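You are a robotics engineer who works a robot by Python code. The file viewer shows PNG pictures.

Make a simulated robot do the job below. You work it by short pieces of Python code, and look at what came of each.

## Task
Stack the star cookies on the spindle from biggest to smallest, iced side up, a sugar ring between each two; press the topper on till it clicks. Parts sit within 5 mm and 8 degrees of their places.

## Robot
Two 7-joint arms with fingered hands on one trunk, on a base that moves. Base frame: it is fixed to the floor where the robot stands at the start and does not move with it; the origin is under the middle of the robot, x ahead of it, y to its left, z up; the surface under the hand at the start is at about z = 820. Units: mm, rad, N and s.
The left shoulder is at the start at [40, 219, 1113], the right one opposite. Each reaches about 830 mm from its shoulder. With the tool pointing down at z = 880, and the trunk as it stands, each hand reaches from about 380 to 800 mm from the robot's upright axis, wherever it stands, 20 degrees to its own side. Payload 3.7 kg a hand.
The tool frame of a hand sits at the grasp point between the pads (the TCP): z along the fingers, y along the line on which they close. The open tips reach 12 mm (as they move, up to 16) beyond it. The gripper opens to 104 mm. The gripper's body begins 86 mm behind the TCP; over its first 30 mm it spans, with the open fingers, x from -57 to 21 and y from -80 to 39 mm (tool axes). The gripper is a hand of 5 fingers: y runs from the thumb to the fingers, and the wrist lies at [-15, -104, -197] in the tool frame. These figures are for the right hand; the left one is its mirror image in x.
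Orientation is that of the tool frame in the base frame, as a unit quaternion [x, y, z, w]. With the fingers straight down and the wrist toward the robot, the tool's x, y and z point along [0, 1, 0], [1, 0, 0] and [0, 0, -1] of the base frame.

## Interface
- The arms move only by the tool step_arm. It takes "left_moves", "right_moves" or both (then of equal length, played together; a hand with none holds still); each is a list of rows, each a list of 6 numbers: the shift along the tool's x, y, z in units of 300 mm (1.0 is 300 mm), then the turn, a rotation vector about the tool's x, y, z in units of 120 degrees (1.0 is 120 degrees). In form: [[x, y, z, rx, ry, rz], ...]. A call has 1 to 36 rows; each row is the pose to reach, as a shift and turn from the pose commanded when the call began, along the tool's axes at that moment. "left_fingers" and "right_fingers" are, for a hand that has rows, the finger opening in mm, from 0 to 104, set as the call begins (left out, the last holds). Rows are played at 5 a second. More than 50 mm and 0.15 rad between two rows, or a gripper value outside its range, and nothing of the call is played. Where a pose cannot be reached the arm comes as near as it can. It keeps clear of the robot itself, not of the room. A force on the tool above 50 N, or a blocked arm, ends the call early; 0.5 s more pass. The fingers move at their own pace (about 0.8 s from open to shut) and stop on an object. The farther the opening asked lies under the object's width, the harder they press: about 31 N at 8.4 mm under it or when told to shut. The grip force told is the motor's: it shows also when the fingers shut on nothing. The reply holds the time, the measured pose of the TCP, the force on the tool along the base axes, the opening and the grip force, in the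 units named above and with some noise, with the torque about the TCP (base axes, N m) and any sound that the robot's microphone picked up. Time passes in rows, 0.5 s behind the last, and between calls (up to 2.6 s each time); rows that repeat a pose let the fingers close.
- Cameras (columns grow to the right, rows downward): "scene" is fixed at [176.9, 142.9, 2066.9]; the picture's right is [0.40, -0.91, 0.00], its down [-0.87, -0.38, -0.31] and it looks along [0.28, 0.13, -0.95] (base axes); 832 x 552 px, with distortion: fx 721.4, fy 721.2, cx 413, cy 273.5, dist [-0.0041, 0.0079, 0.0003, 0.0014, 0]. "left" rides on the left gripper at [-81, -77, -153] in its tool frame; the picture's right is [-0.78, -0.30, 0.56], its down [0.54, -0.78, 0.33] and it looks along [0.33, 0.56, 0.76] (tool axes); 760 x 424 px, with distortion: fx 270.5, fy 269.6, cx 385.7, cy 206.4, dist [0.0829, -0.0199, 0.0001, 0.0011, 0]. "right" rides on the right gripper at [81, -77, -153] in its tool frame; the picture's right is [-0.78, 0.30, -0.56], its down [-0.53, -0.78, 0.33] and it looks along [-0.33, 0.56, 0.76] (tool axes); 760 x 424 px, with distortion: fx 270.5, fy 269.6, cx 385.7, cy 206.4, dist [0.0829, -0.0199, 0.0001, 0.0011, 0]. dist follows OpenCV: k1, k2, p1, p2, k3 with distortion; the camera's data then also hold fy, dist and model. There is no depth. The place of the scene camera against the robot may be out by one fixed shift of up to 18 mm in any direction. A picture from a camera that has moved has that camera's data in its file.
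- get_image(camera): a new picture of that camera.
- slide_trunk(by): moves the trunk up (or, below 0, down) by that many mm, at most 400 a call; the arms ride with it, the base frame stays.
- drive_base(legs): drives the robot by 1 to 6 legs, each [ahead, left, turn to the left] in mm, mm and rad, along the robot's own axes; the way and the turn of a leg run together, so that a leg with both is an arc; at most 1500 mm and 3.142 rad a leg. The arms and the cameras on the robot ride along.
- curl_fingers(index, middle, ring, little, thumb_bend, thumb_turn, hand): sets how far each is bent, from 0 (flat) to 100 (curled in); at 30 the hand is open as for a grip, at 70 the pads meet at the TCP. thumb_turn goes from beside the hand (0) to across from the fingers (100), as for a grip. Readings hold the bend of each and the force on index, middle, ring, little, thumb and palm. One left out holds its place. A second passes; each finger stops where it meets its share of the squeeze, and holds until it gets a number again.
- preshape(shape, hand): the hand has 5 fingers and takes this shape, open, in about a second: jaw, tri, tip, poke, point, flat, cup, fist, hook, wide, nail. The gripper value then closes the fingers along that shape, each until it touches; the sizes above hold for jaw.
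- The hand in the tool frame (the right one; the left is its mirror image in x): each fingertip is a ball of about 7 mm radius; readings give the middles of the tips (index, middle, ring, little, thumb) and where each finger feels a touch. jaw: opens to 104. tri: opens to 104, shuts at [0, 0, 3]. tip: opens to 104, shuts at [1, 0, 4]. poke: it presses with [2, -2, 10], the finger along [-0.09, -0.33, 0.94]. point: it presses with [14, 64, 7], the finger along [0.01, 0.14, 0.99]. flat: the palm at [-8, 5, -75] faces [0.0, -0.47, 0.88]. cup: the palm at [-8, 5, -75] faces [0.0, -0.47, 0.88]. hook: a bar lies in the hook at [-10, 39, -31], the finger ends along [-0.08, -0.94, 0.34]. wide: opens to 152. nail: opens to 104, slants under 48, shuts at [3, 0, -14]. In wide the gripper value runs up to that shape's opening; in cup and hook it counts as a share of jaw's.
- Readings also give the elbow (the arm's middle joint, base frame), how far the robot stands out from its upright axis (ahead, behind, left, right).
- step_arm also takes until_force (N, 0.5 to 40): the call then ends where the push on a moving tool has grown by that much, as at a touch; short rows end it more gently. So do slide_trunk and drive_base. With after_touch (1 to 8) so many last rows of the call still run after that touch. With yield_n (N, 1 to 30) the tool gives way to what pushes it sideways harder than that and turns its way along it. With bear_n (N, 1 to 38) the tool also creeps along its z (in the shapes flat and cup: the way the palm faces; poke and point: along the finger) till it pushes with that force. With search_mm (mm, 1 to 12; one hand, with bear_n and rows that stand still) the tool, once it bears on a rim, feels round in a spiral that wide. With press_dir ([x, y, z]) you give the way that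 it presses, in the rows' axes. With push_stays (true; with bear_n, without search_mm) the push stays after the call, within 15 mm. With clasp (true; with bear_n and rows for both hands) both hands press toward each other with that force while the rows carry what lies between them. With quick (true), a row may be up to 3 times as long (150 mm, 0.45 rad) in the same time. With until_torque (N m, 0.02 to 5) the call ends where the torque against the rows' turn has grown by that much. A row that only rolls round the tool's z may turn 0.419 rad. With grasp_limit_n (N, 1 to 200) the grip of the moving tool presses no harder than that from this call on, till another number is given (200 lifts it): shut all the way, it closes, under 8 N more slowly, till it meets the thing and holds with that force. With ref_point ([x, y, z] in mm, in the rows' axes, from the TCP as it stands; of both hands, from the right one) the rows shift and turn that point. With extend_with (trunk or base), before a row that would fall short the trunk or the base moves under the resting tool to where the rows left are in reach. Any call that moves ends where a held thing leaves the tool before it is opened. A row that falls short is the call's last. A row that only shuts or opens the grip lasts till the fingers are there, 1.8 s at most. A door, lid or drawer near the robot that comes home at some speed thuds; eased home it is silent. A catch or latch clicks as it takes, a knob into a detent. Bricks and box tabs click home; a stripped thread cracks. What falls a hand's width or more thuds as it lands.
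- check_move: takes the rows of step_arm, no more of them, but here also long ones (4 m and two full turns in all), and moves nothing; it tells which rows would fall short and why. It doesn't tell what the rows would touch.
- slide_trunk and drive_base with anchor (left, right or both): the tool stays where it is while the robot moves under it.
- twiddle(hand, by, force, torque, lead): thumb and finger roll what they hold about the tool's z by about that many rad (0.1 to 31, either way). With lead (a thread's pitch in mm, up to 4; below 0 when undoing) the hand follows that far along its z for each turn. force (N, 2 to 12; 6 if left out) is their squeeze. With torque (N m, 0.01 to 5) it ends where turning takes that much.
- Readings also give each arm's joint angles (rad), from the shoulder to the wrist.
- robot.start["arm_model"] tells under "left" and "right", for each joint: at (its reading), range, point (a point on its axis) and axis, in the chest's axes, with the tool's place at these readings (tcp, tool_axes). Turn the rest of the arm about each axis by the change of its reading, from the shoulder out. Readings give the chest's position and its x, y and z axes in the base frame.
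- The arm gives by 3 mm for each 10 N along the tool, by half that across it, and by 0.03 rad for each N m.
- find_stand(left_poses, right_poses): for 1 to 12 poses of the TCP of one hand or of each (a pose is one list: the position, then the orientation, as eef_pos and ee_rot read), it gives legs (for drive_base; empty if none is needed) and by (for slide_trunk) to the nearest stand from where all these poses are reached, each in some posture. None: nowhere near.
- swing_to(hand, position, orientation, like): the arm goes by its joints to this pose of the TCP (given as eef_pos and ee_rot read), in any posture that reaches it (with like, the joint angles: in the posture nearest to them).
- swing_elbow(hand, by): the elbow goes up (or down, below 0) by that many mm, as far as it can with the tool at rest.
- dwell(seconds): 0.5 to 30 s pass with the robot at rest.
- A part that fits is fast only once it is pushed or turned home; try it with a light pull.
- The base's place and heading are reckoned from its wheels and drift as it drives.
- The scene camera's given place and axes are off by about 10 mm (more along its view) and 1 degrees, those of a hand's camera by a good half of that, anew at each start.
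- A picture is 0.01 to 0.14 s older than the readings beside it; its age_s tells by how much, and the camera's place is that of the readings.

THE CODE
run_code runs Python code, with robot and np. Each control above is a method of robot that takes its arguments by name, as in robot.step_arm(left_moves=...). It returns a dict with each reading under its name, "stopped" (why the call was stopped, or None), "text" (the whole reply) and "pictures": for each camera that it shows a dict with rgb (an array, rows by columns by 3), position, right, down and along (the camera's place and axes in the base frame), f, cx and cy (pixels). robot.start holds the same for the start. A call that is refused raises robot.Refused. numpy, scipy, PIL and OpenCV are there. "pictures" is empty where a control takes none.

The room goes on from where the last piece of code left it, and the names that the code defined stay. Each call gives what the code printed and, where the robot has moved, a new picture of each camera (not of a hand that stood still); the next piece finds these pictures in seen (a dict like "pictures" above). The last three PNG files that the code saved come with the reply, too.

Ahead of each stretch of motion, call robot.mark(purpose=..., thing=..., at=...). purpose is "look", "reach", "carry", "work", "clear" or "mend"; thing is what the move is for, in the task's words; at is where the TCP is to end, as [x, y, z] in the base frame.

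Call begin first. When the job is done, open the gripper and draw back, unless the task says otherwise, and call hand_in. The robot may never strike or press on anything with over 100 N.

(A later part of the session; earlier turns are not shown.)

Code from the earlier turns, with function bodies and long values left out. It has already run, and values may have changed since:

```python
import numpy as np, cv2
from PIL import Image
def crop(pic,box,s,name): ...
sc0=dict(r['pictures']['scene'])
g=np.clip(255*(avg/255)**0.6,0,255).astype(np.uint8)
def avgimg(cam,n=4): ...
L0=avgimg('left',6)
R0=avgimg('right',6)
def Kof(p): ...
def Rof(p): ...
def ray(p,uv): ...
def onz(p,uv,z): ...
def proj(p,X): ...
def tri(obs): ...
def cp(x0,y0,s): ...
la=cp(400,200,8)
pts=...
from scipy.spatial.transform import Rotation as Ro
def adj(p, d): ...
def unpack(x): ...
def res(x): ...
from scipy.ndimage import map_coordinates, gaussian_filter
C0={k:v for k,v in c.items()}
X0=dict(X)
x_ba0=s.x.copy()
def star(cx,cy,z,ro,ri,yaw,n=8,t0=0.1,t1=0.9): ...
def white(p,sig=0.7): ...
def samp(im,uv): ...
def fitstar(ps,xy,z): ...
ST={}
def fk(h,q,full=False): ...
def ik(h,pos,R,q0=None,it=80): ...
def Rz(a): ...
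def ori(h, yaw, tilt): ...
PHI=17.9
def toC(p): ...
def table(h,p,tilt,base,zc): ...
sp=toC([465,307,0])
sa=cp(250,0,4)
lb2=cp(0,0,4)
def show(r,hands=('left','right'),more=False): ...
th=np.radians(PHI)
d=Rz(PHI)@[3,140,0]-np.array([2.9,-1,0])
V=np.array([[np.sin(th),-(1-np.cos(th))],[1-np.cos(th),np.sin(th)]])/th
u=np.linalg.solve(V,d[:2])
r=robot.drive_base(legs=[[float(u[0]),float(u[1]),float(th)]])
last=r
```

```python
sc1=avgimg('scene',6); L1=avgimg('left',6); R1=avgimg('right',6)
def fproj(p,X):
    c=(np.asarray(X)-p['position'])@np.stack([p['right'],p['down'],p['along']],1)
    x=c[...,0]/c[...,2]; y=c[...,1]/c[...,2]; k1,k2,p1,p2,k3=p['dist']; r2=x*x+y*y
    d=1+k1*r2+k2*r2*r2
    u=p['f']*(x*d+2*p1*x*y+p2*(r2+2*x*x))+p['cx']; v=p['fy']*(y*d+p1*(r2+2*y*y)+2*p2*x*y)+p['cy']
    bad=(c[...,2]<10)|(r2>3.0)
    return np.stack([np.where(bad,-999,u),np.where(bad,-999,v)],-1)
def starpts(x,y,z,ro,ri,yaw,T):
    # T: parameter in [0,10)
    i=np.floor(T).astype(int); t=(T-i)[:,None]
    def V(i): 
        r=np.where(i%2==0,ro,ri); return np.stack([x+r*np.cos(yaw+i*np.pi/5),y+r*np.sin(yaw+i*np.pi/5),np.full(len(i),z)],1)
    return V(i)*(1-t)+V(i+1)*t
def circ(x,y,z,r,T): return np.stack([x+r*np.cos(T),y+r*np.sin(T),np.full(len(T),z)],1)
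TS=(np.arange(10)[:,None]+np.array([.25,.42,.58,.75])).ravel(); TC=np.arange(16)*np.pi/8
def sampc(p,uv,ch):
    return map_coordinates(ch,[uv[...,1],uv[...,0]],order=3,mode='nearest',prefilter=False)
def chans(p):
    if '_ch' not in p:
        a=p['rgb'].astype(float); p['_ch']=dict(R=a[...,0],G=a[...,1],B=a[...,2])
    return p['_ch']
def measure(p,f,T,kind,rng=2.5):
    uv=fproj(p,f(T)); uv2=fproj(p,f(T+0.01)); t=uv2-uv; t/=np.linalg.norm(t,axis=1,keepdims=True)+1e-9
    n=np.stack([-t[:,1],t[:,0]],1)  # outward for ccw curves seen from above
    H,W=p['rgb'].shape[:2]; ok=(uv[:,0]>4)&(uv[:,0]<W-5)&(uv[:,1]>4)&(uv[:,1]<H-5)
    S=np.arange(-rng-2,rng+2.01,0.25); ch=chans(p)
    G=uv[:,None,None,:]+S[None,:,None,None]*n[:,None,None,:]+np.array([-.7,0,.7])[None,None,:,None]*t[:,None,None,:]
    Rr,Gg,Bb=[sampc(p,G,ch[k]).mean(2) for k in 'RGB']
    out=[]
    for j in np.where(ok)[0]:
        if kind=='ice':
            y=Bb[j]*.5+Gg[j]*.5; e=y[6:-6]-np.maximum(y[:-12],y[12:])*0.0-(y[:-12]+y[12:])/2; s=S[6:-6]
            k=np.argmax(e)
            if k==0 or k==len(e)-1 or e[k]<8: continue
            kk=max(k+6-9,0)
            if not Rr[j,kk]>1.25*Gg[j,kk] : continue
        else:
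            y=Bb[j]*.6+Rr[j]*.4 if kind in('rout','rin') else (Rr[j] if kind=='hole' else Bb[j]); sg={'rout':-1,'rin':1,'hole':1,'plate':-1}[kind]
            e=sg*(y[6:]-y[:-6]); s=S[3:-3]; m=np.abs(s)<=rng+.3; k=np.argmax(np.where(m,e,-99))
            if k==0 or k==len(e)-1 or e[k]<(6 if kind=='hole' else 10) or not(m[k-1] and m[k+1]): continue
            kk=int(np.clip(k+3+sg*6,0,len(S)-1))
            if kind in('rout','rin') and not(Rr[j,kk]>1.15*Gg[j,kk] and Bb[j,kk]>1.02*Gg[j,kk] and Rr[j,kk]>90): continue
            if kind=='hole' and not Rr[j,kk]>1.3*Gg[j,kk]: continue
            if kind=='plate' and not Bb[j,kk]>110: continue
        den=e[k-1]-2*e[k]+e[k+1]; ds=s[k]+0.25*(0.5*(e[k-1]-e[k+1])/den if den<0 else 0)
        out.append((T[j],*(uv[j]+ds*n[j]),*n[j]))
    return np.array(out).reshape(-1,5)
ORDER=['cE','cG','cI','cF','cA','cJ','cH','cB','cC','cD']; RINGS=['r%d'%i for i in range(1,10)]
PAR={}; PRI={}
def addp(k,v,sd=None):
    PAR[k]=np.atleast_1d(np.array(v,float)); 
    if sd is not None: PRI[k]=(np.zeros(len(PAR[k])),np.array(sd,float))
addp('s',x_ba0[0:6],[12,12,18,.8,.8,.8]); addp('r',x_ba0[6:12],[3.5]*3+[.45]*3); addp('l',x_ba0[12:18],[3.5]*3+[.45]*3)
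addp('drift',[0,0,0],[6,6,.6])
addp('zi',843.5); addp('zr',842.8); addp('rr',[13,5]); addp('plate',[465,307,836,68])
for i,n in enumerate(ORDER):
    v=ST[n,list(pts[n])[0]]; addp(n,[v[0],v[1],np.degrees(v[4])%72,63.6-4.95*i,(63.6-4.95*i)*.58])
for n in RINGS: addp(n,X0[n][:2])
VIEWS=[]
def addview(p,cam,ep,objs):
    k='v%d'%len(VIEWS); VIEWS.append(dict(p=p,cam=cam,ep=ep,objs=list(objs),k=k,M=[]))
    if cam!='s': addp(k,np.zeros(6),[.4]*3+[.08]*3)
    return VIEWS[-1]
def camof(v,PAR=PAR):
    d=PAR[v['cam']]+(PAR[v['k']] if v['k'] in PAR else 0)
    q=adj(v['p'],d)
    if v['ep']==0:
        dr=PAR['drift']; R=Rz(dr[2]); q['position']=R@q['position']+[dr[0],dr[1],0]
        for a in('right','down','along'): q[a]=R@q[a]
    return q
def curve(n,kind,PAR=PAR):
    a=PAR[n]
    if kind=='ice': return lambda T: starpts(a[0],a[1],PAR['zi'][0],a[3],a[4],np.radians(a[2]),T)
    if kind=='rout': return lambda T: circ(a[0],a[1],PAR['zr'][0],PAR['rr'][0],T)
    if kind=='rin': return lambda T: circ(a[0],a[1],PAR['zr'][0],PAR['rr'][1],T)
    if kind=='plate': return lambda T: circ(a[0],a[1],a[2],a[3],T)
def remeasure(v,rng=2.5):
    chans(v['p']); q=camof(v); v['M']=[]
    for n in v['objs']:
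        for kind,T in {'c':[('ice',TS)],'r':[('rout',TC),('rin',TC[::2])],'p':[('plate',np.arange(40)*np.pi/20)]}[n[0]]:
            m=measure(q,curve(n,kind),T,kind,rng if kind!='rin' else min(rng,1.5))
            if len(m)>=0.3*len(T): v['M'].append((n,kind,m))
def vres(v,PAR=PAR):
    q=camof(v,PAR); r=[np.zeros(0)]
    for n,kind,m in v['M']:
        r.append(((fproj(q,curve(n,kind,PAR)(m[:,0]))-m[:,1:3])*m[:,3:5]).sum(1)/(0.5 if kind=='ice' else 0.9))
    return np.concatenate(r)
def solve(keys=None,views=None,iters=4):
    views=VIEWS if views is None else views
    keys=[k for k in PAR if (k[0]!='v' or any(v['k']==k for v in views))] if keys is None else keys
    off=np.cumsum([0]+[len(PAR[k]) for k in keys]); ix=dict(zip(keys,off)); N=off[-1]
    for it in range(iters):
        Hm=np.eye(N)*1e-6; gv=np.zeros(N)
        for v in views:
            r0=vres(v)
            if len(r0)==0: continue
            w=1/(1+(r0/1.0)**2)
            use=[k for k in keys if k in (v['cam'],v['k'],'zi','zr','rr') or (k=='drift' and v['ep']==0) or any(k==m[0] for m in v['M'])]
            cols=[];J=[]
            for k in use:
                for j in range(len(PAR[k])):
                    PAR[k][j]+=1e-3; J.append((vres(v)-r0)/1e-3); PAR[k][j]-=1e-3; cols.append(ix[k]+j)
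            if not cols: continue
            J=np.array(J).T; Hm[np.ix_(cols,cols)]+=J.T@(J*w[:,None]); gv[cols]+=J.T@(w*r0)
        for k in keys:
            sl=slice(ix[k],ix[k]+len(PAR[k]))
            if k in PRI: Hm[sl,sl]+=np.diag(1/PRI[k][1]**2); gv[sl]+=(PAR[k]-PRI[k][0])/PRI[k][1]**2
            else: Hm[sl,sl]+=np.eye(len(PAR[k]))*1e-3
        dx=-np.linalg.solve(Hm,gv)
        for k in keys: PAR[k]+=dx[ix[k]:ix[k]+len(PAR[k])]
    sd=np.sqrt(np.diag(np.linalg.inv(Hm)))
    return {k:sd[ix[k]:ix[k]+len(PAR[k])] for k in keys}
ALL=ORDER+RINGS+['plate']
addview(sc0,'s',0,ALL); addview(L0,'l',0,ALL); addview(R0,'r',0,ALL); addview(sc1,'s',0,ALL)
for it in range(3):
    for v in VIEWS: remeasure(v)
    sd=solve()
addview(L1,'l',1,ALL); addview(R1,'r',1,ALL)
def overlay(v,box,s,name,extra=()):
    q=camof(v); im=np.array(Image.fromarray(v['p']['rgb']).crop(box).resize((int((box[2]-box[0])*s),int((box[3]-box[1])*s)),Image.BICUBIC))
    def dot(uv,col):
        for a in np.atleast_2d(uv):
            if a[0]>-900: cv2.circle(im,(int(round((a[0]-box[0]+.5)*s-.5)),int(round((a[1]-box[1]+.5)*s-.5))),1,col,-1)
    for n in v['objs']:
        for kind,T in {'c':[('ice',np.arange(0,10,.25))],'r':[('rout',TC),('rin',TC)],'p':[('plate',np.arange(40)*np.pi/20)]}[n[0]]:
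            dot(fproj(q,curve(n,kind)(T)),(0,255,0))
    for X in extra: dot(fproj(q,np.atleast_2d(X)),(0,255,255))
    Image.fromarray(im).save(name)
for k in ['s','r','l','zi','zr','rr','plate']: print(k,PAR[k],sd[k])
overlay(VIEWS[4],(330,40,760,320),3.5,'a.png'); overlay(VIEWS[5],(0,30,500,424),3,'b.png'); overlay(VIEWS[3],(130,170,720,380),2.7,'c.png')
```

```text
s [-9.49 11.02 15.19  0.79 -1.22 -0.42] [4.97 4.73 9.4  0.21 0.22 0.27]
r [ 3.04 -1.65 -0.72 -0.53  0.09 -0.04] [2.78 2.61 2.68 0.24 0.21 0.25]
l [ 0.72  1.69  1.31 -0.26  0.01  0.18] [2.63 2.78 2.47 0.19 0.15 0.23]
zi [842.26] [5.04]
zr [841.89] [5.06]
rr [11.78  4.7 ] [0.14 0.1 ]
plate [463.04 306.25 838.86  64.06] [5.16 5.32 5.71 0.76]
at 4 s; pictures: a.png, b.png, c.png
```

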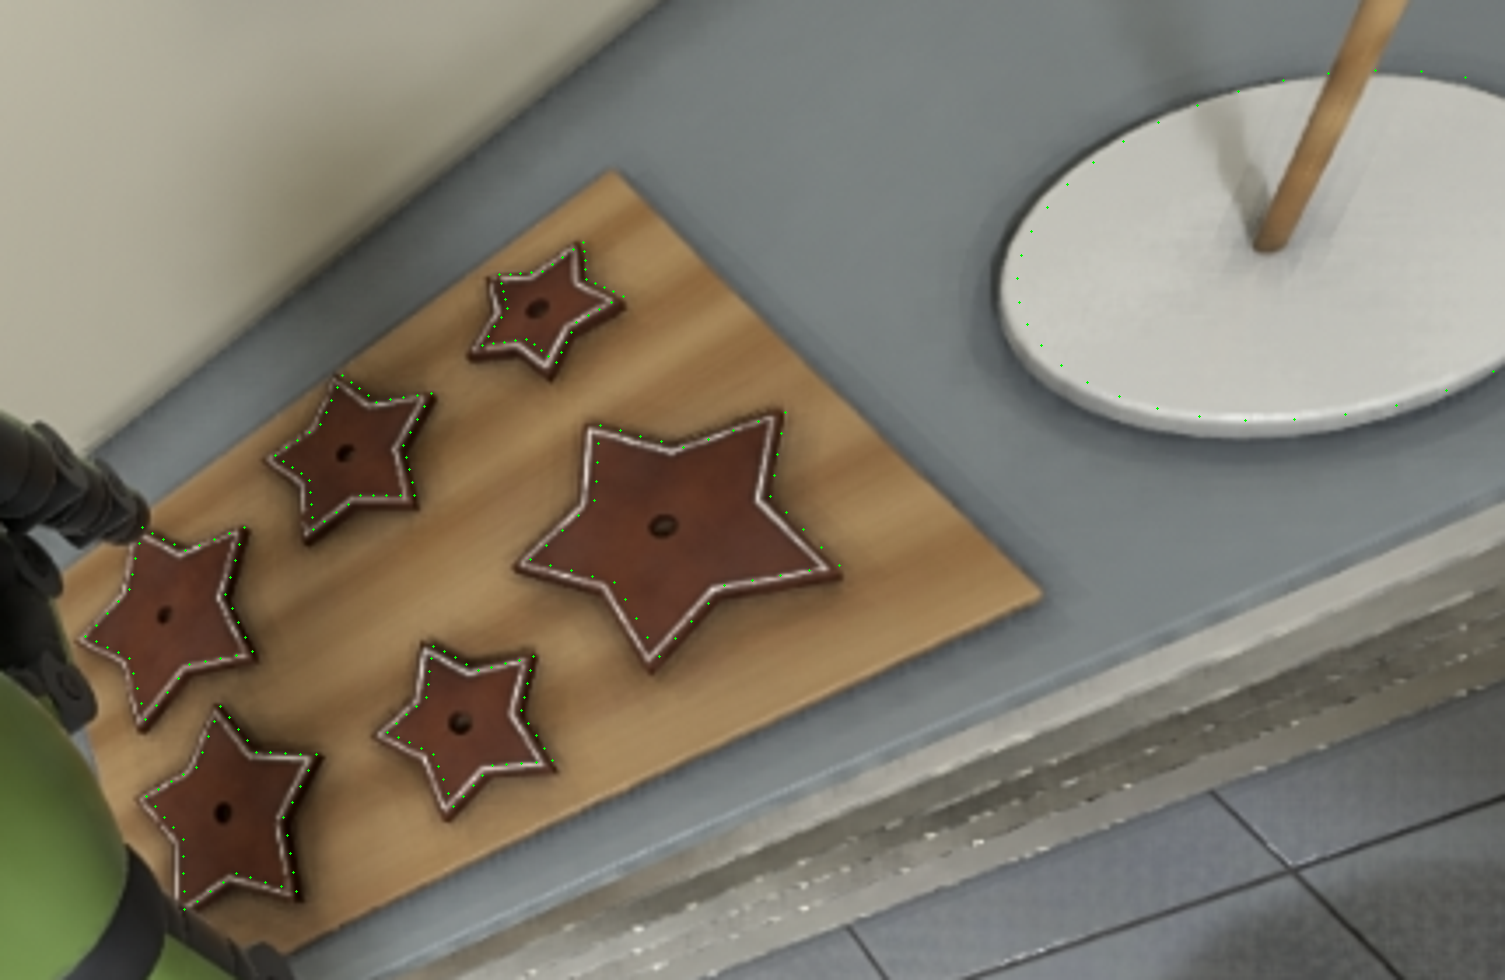

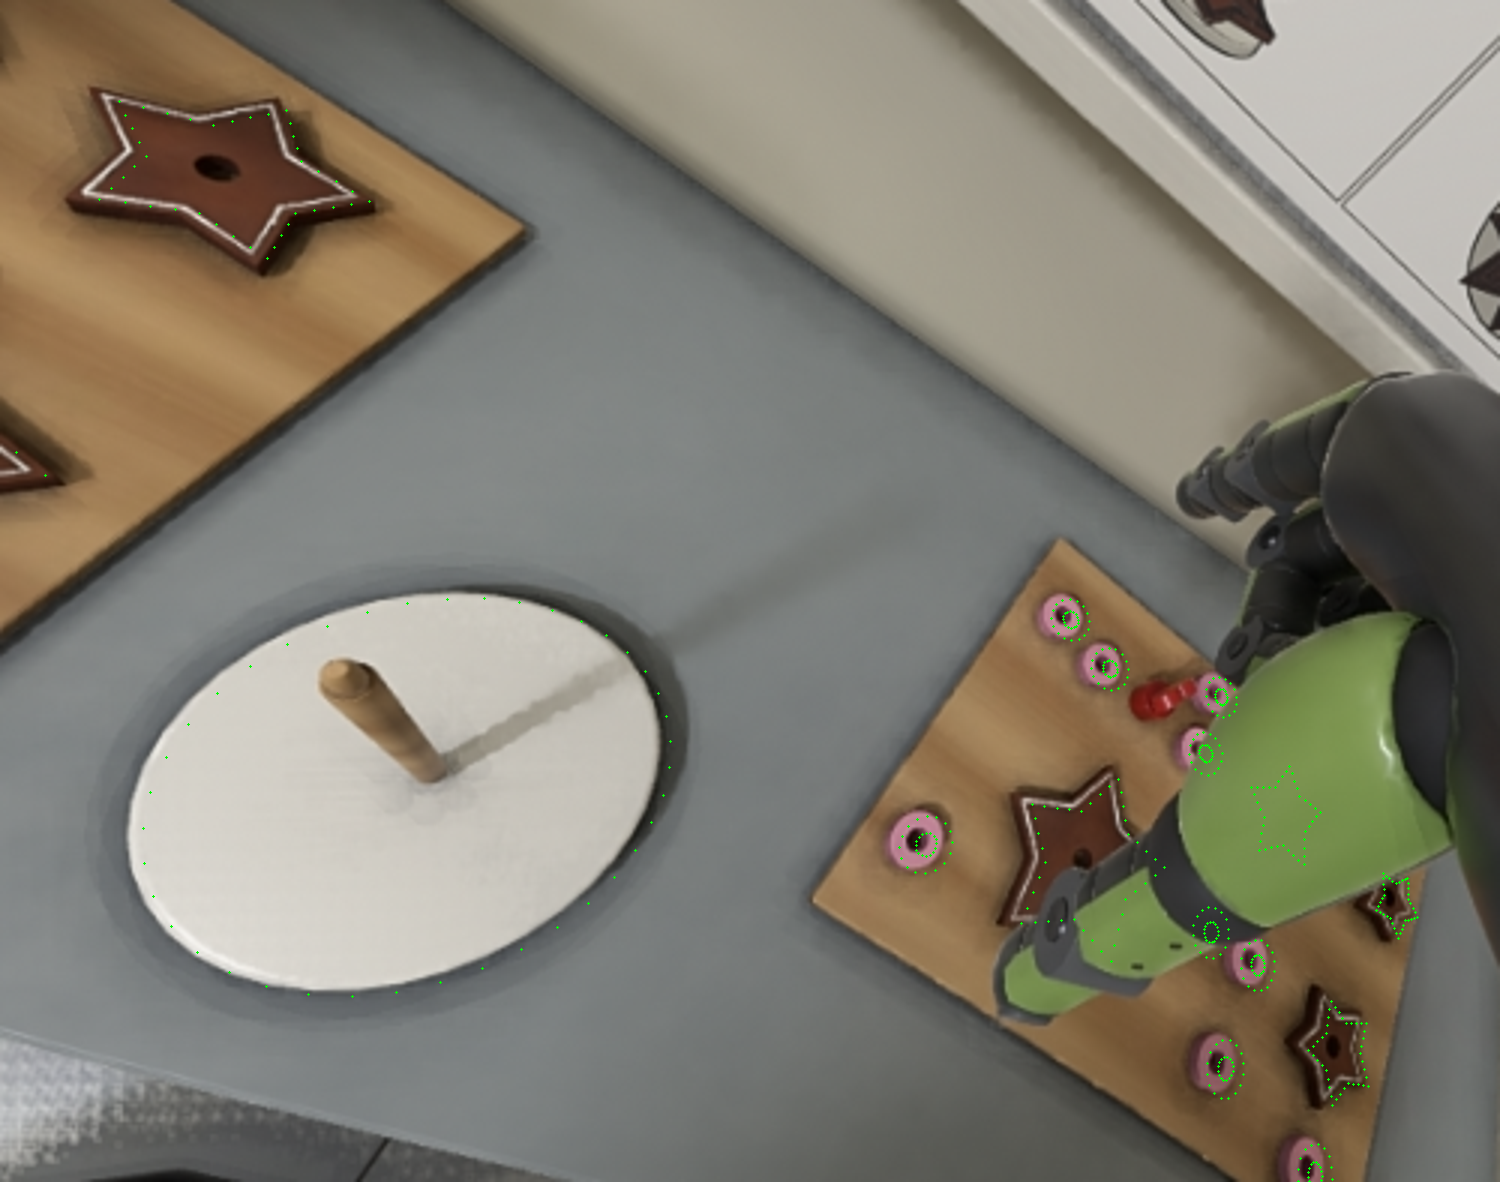

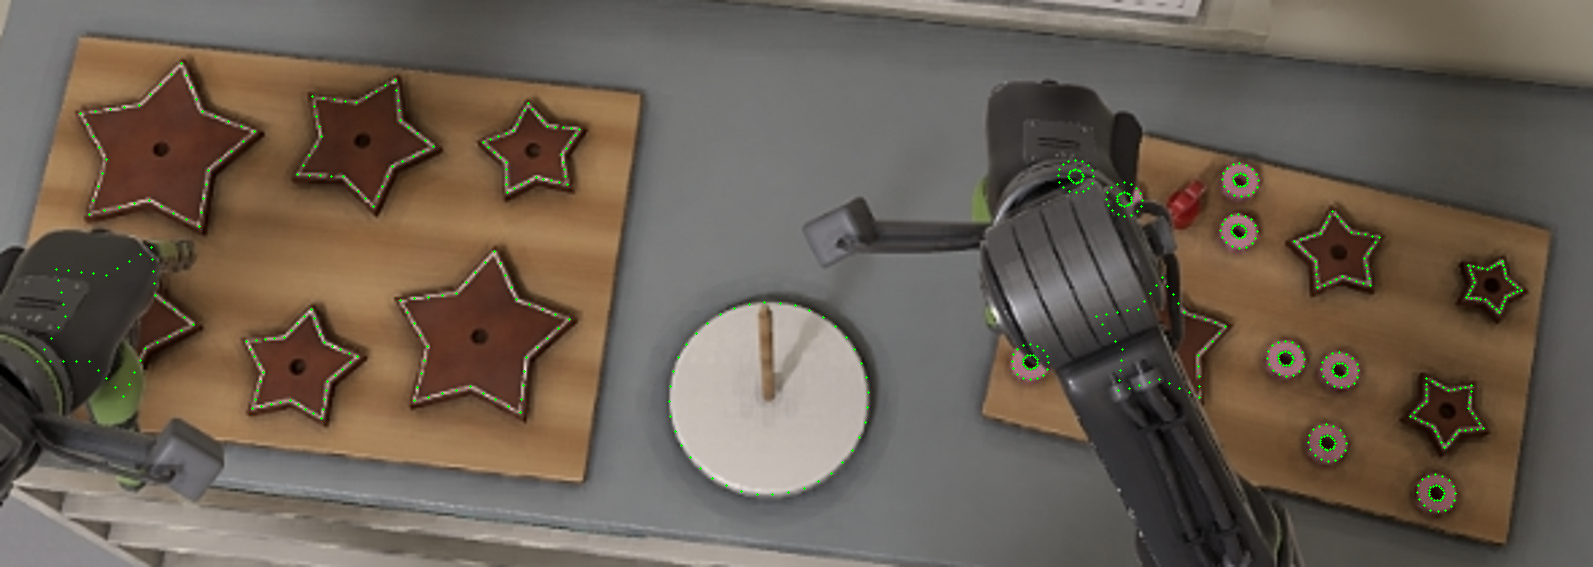

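```python
for it,rg in enumerate([5,4,3,2,2]):
    for v in VIEWS: remeasure(v,rg if v['ep']==1 else 2)
    sd=solve(iters=3)
def report(keys=None):
    for k in keys or PAR: print(k,PAR[k],sd.get(k))
report()
for v in VIEWS: r_=vres(v); print(v['k'],v['cam'],len(r_),np.median(np.abs(r_)).round(2),(np.abs(r_)>2).mean().round(2))
overlay(VIEWS[4],(330,40,760,320),3.5,'a.png'); overlay(VIEWS[5],(0,30,500,424),3,'b.png')
crop(R1,(90,235,170,305),14,'c.png')
```

```text
s [-12.28   9.85  13.84   0.7   -1.09  -0.41] [3.79 4.2  8.04 0.17 0.14 0.26]
r [ 3.88 -2.28 -0.88 -0.68  0.09 -0.15] [2.52 2.43 2.54 0.19 0.14 0.22]
l [ 1.41  2.71  1.53 -0.25  0.07  0.21] [2.56 2.67 2.44 0.17 0.13 0.21]
drift [0.42 2.32 0.15] [1.77 2.65 0.08]
zi [840.63] [4.47]
zr [840.23] [4.48]
rr [11.8   4.71] [0.12 0.09]
plate [462.22 309.55 837.71  64.05] [2.6  2.42 4.53 0.6 ]
cE [448.34 755.74  17.9   63.84  37.14] [3.22 4.59 0.3  0.75 0.43]
cG [420.22 497.73  17.87  59.04  34.18] [2.57 2.79 0.3  0.67 0.39]
cI [330.68 723.4    2.47  54.16  31.22] [2.99 4.3  0.34 0.77 0.44]
cF [510.41 633.98   1.02  48.79  28.58] [3.14 3.7  0.33 0.64 0.37]
cA [600.41  94.45  19.77  44.03  25.56] [3.49 3.45 0.3  0.49 0.28]
cJ [352.94 596.21  16.26  39.1   22.74] [2.66 3.35 0.34 0.54 0.32]
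cH [551.58 525.59  32.74  34.22  19.86] [3.15 3.07 0.32 0.44 0.25]
cB [705.65  10.26  27.54  29.13  17.  ] [4.32 4.17 0.36 0.44 0.25]
cC [632.21 -88.06  50.59  24.21  14.1 ] [4.03 4.77 0.38 0.39 0.22]
cD [725.01 -87.45  69.14  19.02  11.21] [4.64 4.9  0.52 0.45 0.26]
r1 [684.66 186.78] [3.96 3.15]
r2 [682.61 151.42] [3.98 3.3 ]
r3 [727.12  86.37] [4.38 3.74]
r4 [692.7   74.78] [4.14 3.74]
r5 [552.69 165.44] [3.12 2.99]
r6 [622.89  16.95] [3.76 3.99]
r7 [630.09 -17.37] [3.87 4.24]
r8 [581.16 -26.02] [3.6  4.24]
r9 [578.75 -99.03] [3.76 4.79]
v1 [-0.11 -0.06 -0.06  0.01 -0.02 -0.03] [0.38 0.38 0.36 0.07 0.07 0.07]
v2 [-0.16  0.15  0.22 -0.06 -0.01 -0.01] [0.38 0.38 0.36 0.07 0.07 0.07]
v4 [ 0.13  0.1   0.08 -0.01  0.02  0.04] [0.38 0.38 0.36 0.07 0.07 0.07]
v5 [ 0.21 -0.18 -0.23  0.03  0.01  0.01] [0.38 0.38 0.36 0.07 0.07 0.07]
v0 s 604 0.11 0.0
v1 l 420 0.1 0.0
v2 r 350 0.09 0.0
v3 s 531 0.12 0.0
v4 l 267 0.12 0.0
v5 r 325 0.1 0.01
at 4 s; pictures: a.png, b.png, c.png
```

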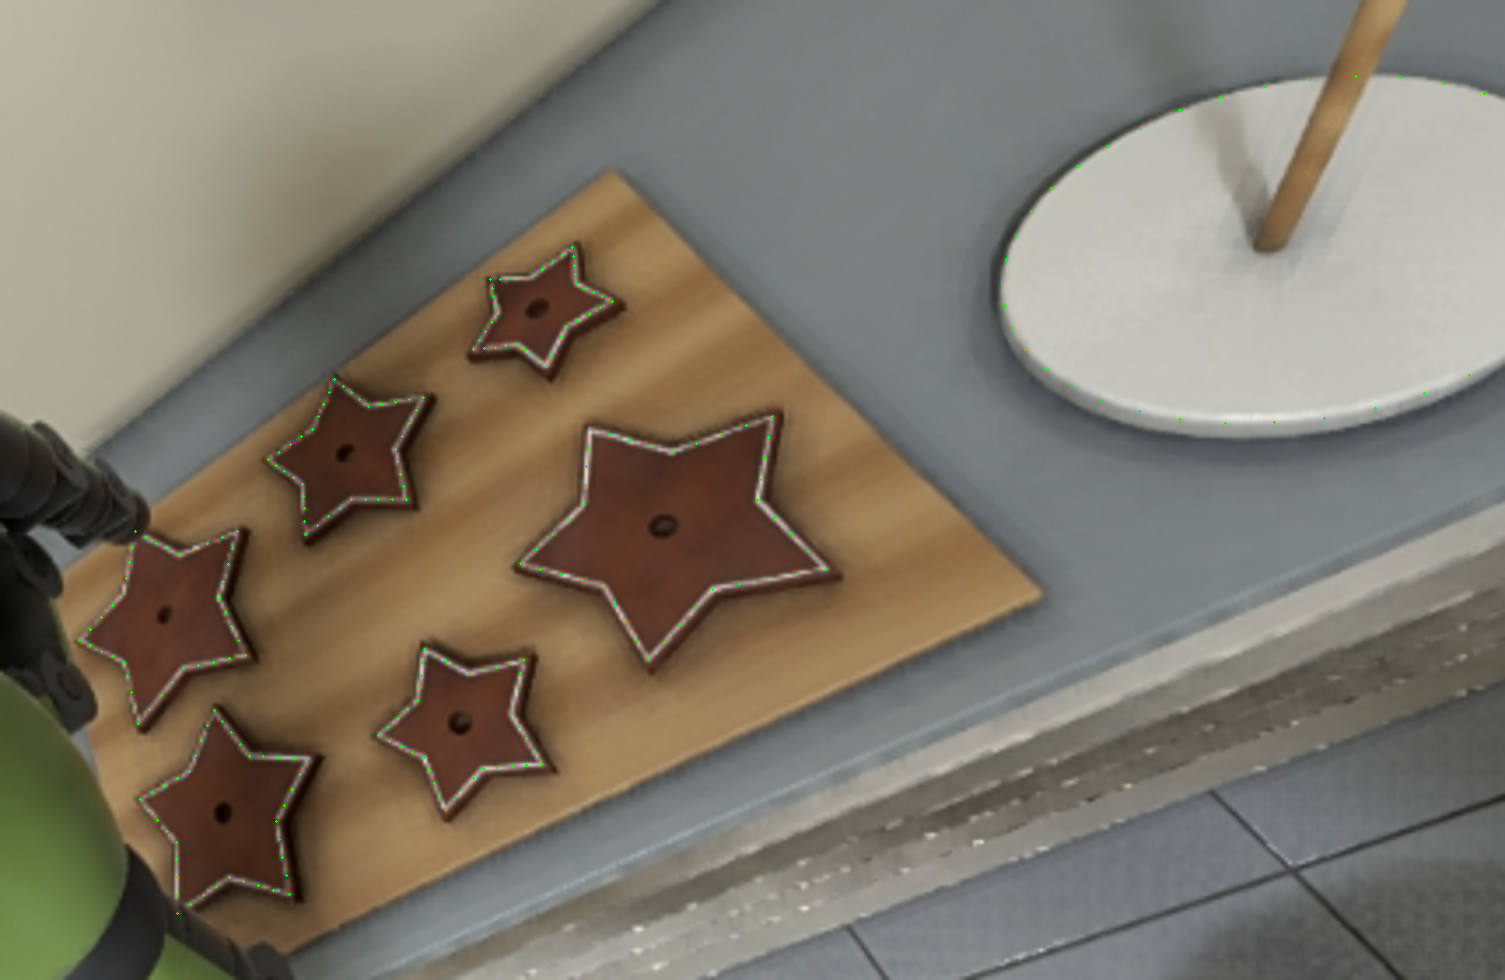

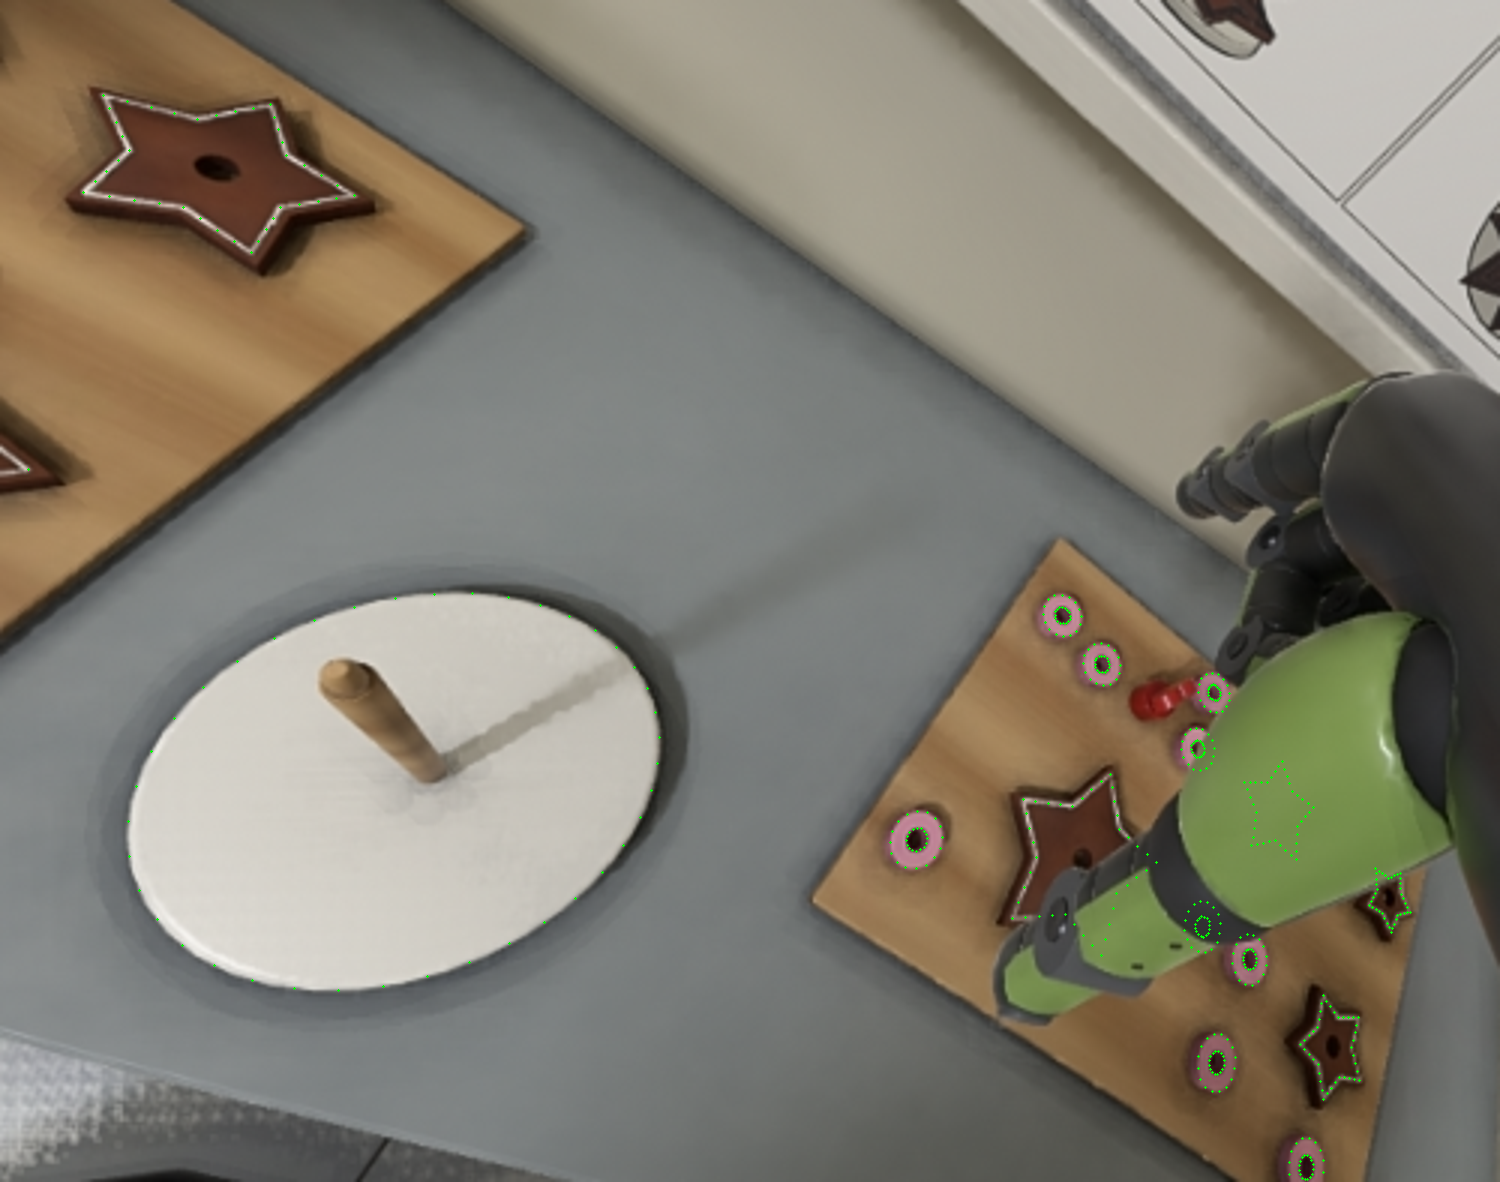

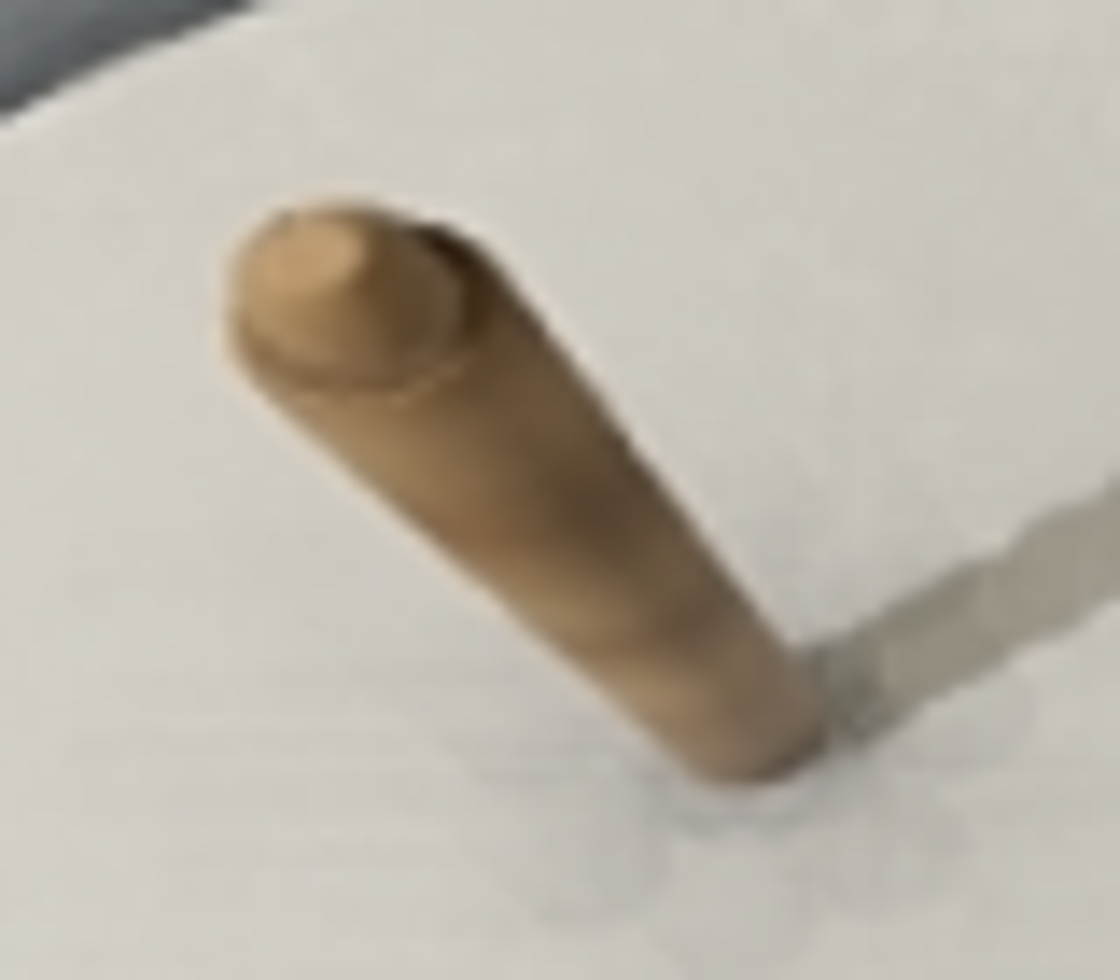

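```python
cs=[camof(v) for v in VIEWS]
rc=cp(90,235,14)
tipX,e=tri([(cs[5],rc(316,252)),(cs[1],la(243,424))]); print('tip',tipX,e)
print('base',onz(cs[5],rc(757,722),PAR['plate'][2]),onz(cs[1],la(686,630),PAR['plate'][2]))
def zoomov(v,X,half,s,curves,name):
    q=camof(v) if 'cam' in v else v; p=v['p'] if 'cam' in v else v
    c_=fproj(q,np.atleast_2d(X))[0]; box=(int(c_[0]-half),int(c_[1]-half),int(c_[0]+half),int(c_[1]+half))
    im=np.array(Image.fromarray(p['rgb']).crop(box).resize((int((box[2]-box[0])*s),int((box[3]-box[1])*s)),Image.BICUBIC))
    for Xs,col in curves:
        for a in fproj(q,np.atleast_2d(Xs)):
            if a[0]>-900: cv2.circle(im,(int(round((a[0]-box[0]+.5)*s-.5)),int(round((a[1]-box[1]+.5)*s-.5))),1,col,-1)
    if name: Image.fromarray(im).save(name)
    return im
TT=np.linspace(0,2*np.pi,40); px,py=PAR['plate'][:2]; zt=tipX[2]
cv=[(circ(px,py,zt,1.3,TT),(0,255,0)),(circ(px,py,zt-4,2.8,TT),(255,0,0)),(circ(px,py,zt-18,3.6,TT),(0,0,255)),(circ(px,py,PAR['plate'][2],3.6,TT),(0,0,255))]
a=zoomov(VIEWS[5],[px,py,zt-60],35,11,cv,None); b=zoomov(VIEWS[1],[px,py,zt-80],35,11,cv,None)
Image.fromarray(np.hstack([a,b])).save('a.png')
T10=np.arange(0,10,.1); zi=PAR['zi'][0]; zr=PAR['zr'][0]
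def stc(n,dz,dr=4): a=PAR[n]; return starpts(a[0],a[1],zi+dz,a[3]+dr,(a[3]+dr)*.58,np.radians(a[2]),T10)
cv=[(stc('cH',-.5),(0,255,0)),(stc('cH',-8.5),(0,0,255))]
a=zoomov(VIEWS[5],[*PAR['cH'][:2],zi],60,8,cv,'b.png')
cv=[(circ(*PAR[n],zr,11.8,TT),(0,255,0)) for n in RINGS]+[(circ(*PAR[n],zr-8,11.8,TT),(0,0,255)) for n in RINGS]
a=zoomov(VIEWS[1],[*(PAR['r7']+PAR['r8'])/2,zr],50,10,cv,'c.png')
```

```text
tip [ 462.46  309.52 1021.08] [array([0.4, 0.2]), array([-0.2,  0.1])]
base [462.87 310.66 837.71] [462.48 310.05 837.71]
at 4 s; pictures: a.png, b.png, c.png
```

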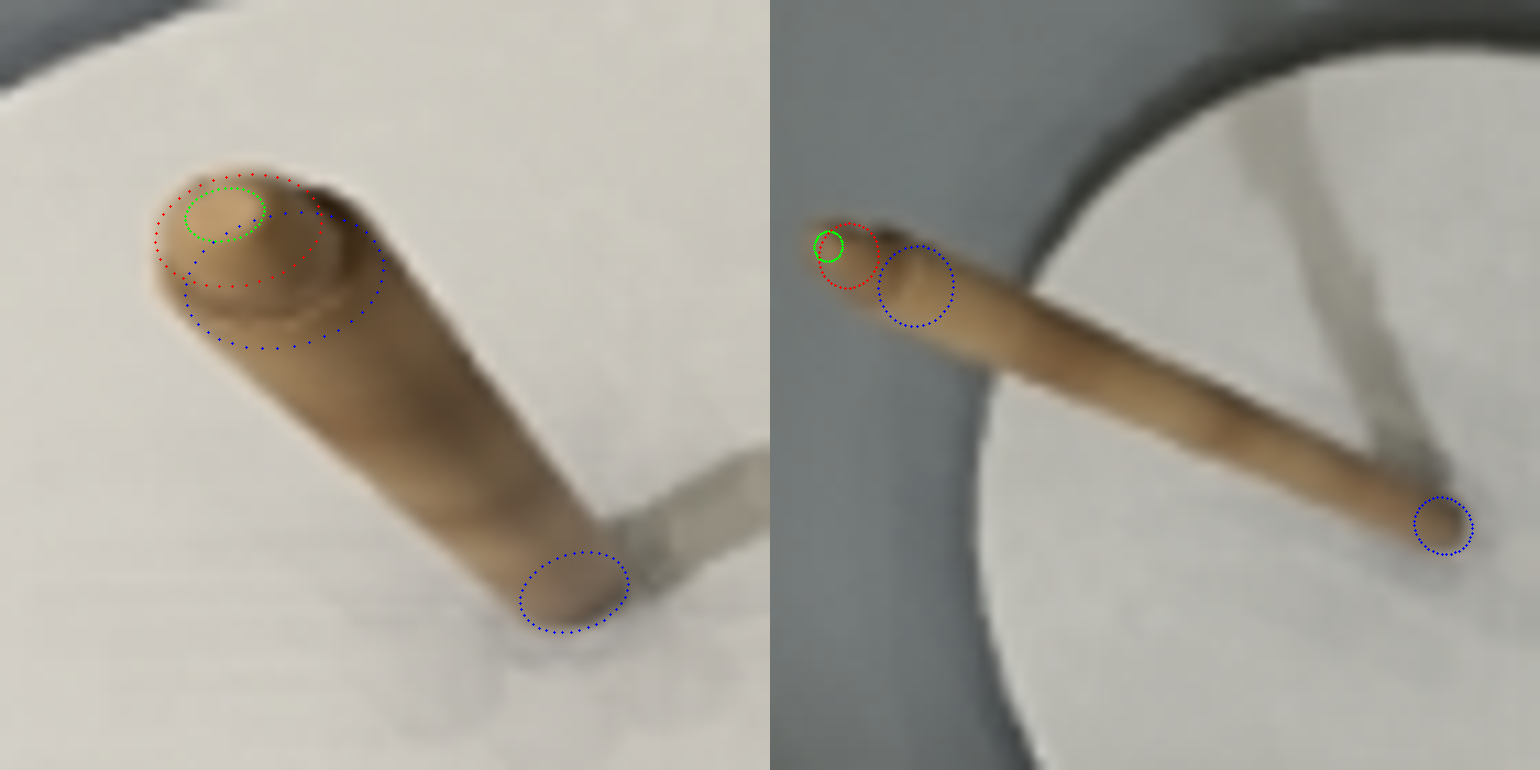

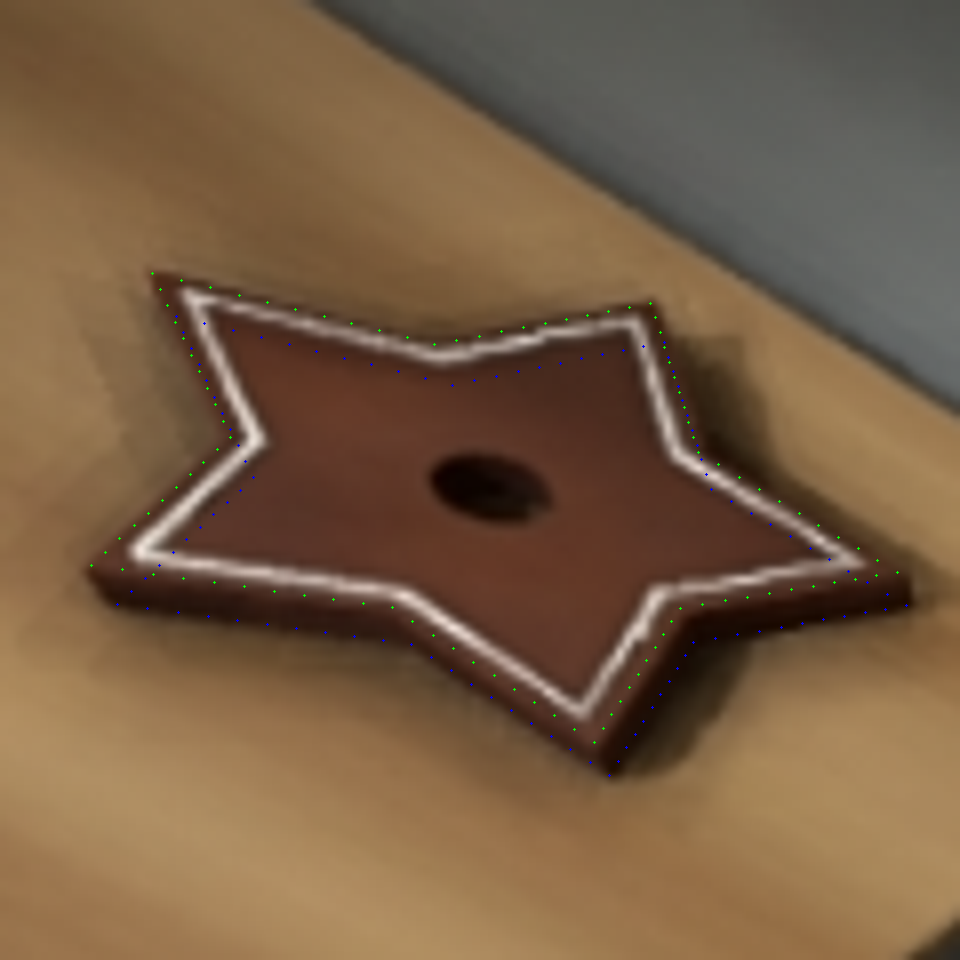

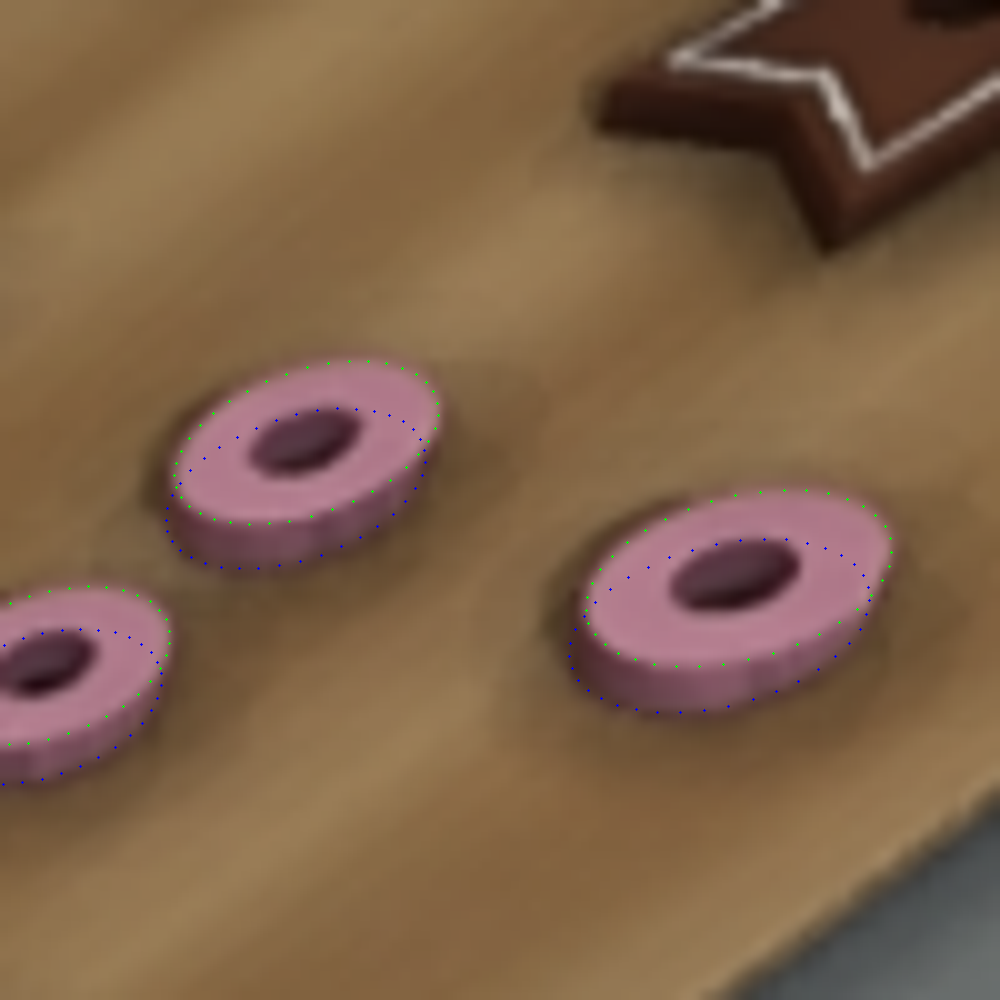

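```python
def meas(h,r=None):
    r=last if r is None else r
    return np.array(r[h+'_eef_pos'],float),Ro.from_quat(r[h+'_ee_rot']).as_matrix()
CMD={h:meas(h) for h in('left','right')}
def mkrows(h,poses):
    P0,R0_=CMD[h]
    return [[*map(float,R0_.T@(P-P0)/300),*map(float,Ro.from_matrix(R0_.T@R).as_rotvec()/np.radians(120))] for P,R in poses]
def path(h,wps,R1=None,vmax=42,wmax=0.12,rot=(0,1),blend=40,ease=True,start=None):
    # polyline with rounded corners; turn spread between the shares rot of the way
    P0,R0_=CMD[h] if start is None else start; R1=R0_ if R1 is None else R1
    W=[np.array(P0,float)]+[np.array(w,float) for w in wps]; pts_=[W[0]]
    for i in range(1,len(W)-1):
        a,b,c_=W[i-1:i+2]; la_=np.linalg.norm(b-a); lc_=np.linalg.norm(c_-b)
        bl=blend[i-1] if isinstance(blend,(list,tuple)) else blend
        p=b+(a-b)*min(bl/la_,.5); q=b+(c_-b)*min(bl/lc_,.5)
        pts_+=[(1-t)**2*p+2*t*(1-t)*b+t*t*q for t in np.linspace(0,1,12)]
    pts_.append(W[-1]); pts_=np.array(pts_); sL_=np.r_[0,np.cumsum(np.linalg.norm(np.diff(pts_,axis=0),axis=1)+1e-9)]
    rv=Ro.from_matrix(R0_.T@R1).as_rotvec()
    for n in range(1,37):
        t=np.arange(n+1)/n
        if ease and n>2:
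            tt=np.linspace(0,1,401); vv=np.clip(np.minimum(tt,1-tt)/0.25,0.12,1); u_=np.r_[0,np.cumsum((vv[1:]+vv[:-1])/2)]; u=np.interp(t,tt,u_/u_[-1])
        else: u=t
        Pn=np.stack([np.interp(u*sL_[-1],sL_,pts_[:,k]) for k in range(3)],1)
        w=np.clip((u-rot[0])/(rot[1]-rot[0]),0,1)
        if np.linalg.norm(np.diff(Pn,axis=0),axis=1).max()<=vmax and np.abs(np.diff(w)).max()*np.linalg.norm(rv)<=wmax: break
    return [(Pn[i],R0_@Ro.from_rotvec(rv*w[i]).as_matrix()) for i in range(1,n+1)]
def go(h,poses,fingers=None,resync=False,**kw):
    global last
    a={h+'_moves':mkrows(h,poses)}
    if fingers is not None: a[h+'_fingers']=float(fingers)
    r=robot.step_arm(**a,**kw); last=r
    if r['stopped'] or resync or 'bear_n' in kw: CMD[h]=meas(h)
    else: CMD[h]=poses[-1]
    P,R=meas(h)
    print(h,'t',r['time'],'stop:',r['stopped'],'| pos',P,'err',P-poses[-1][0],np.degrees(Ro.from_matrix(R@poses[-1][1].T).as_rotvec()),'F',r[h+'_contact_force'],'gap',r[h+'_finger_gap'],'grip',r[h+'_grip_force'],'ff',r[h+'_finger forces'])
    return r
def chk(h,poses):
    r=robot.check_move(**{h+'_moves':mkrows(h,poses)}); print(r['text'])
def dirv(a): return np.array([np.cos(np.radians(a)),np.sin(np.radians(a)),0])
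def notch(n):
    rb=PAR[n][4]+3+7.5
    return rb*np.cos(np.radians(72)),2*rb*np.sin(np.radians(72))-14
def tcp_for(h,R,c,mid=(0,0,5)): return np.array(c,float)-R@np.array(mid,float)
ZB=PAR['zr'][0]-8
psiE=PAR['cE'][2]+18; RE=ori('left',psiE,22); offE,gapE=notch('cE'); print(psiE,offE,gapE)
cE_=np.r_[PAR['cE'][:2],ZB+7]+offE*dirv(psiE+90)
hovE=tcp_for('left',RE,cE_+[0,0,55])
pL=path('left',[hovE],RE); print(len(pL),hovE); chk('left',pL+[(hovE-[0,0,55],RE)])
R5=ori('right',18,25); hov5=tcp_for('right',R5,np.r_[PAR['r5'],ZB+7+55])
pR=path('right',[hov5],R5,rot=(0.1,1)); print(len(pR),hov5); chk('right',pR+[(hov5-[0,0,55],R5)])
```

```text
35.90375173685574 14.721684529960953 76.61737223469686
11 [438.61 769.19 898.87]
every row is in reach
left fingertips at the last pose, as now bent (base frame): [[487.0, 802.0, 843.0], [421.0, 787.0, 885.0], [408.0, 800.0, 887.0], [400.0, 809.0, 888.0], [391.0, 733.0, 843.0]]
6 [553.35 163.43 898.76]
every row is in reach
right fingertips at the last pose, as now bent (base frame): [[609.0, 180.0, 843.0], [559.0, 134.0, 884.0], [561.0, 116.0, 884.0], [564.0, 103.0, 886.0], [496.0, 144.0, 843.0]]
at 4 s; pictures: scene
```

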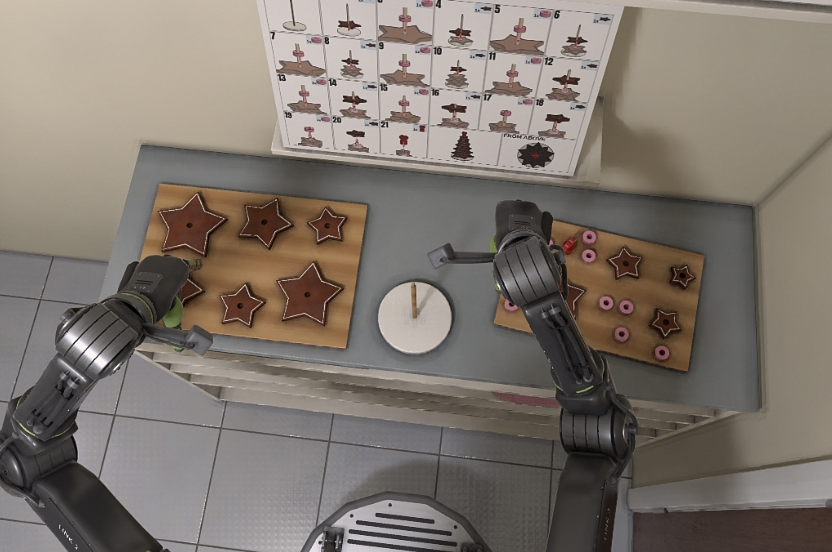

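```python
robot.mark(purpose='reach',thing='biggest star cookie',at=[float(a) for a in hovE-[0,0,55]])
r=go('left',pL,fingers=94)
robot.mark(purpose='reach',thing='sugar ring',at=[float(a) for a in hov5])
r=go('right',path('right',[hov5],R5,rot=(0.1,1),vmax=35),fingers=36)
show(r,more=True)
def snap(h,objs,n=4,rgs=(5,3,2),keys=None):
    v=addview(avgimg(h,n),h[0],1,objs); v['pose']=meas(h); v['tips']=np.array(last[h+'_fingertips']) 
    return v
vL=snap('left',ALL); vR=snap('right',ALL)
overlay(vL,(0,0,760,424),2,'a.png'); overlay(vR,(0,0,760,424),2,'b.png')
```

```text
left t 7.0 stop: None | pos [441.2 768.2 898.5] err [ 2.59 -0.99 -0.37] [ 0.04 -0.19 -0.2 ] F [-0.2, -0.9, -0.1] gap 92.7 grip 0.0 ff [0.0, 0.0, 0.1, 0.1, 0.0, 0.0]
right t 9.4 stop: None | pos [552.  161.7 900.3] err [-1.35 -1.73  1.54] [ 0.01 -0.27 -0.23] F [-0.5, -0.6, -0.1] gap 33.9 grip 0.1 ff [0.0, 0.0, 0.1, 0.0, 0.0, 0.0]
t 9.4 stopped None
left [441.3 768.2 898.8] F [ 1.2 -0.6  0.5] T [0.0, -0.01, -0.01] gap 92.7 grip 0.2 ff [0.1, 0.0, 0.0, 0.0, 0.0, 0.1]
   tips [[-0.4, 53.8, 4.5], [8.8, -3.8, -46.7], [24.8, -7.4, -55.8], [35.9, -8.2, -62.8], [-0.1, -54.4, 3.4]] bend [34.0, 93.0, 95.0, 96.0, 33.0, 98.0] 
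   q [1.084, 0.824, -0.6, 0.916, 1.164, -1.098, 0.258] elbow [52.6, 632.5, 1023.5] rot [0.449, 0.873, -0.087, 0.171]
right [552.  161.7 900.3] F [-0.5 -0.6 -0.1] T [0.0, 0.0, 0.02] gap 33.9 grip 0.1 ff [0.0, 0.0, 0.1, 0.0, 0.0, 0.0]
   tips [[0.6, 25.2, 3.7], [-8.4, -3.5, -47.3], [-25.8, -7.0, -55.3], [-37.2, -8.0, -62.2], [-0.2, -25.8, 2.8]] bend [56.0, 93.0, 95.0, 96.0, 58.0, 100.0] 
   q [0.698, 0.412, -0.279, 1.723, 0.717, -1.494, 0.586] elbow [293.2, -113.4, 901.4] rot [0.575, 0.789, 0.129, -0.173]
at 9 s; pictures: scene, right, left, a.png, b.png
```

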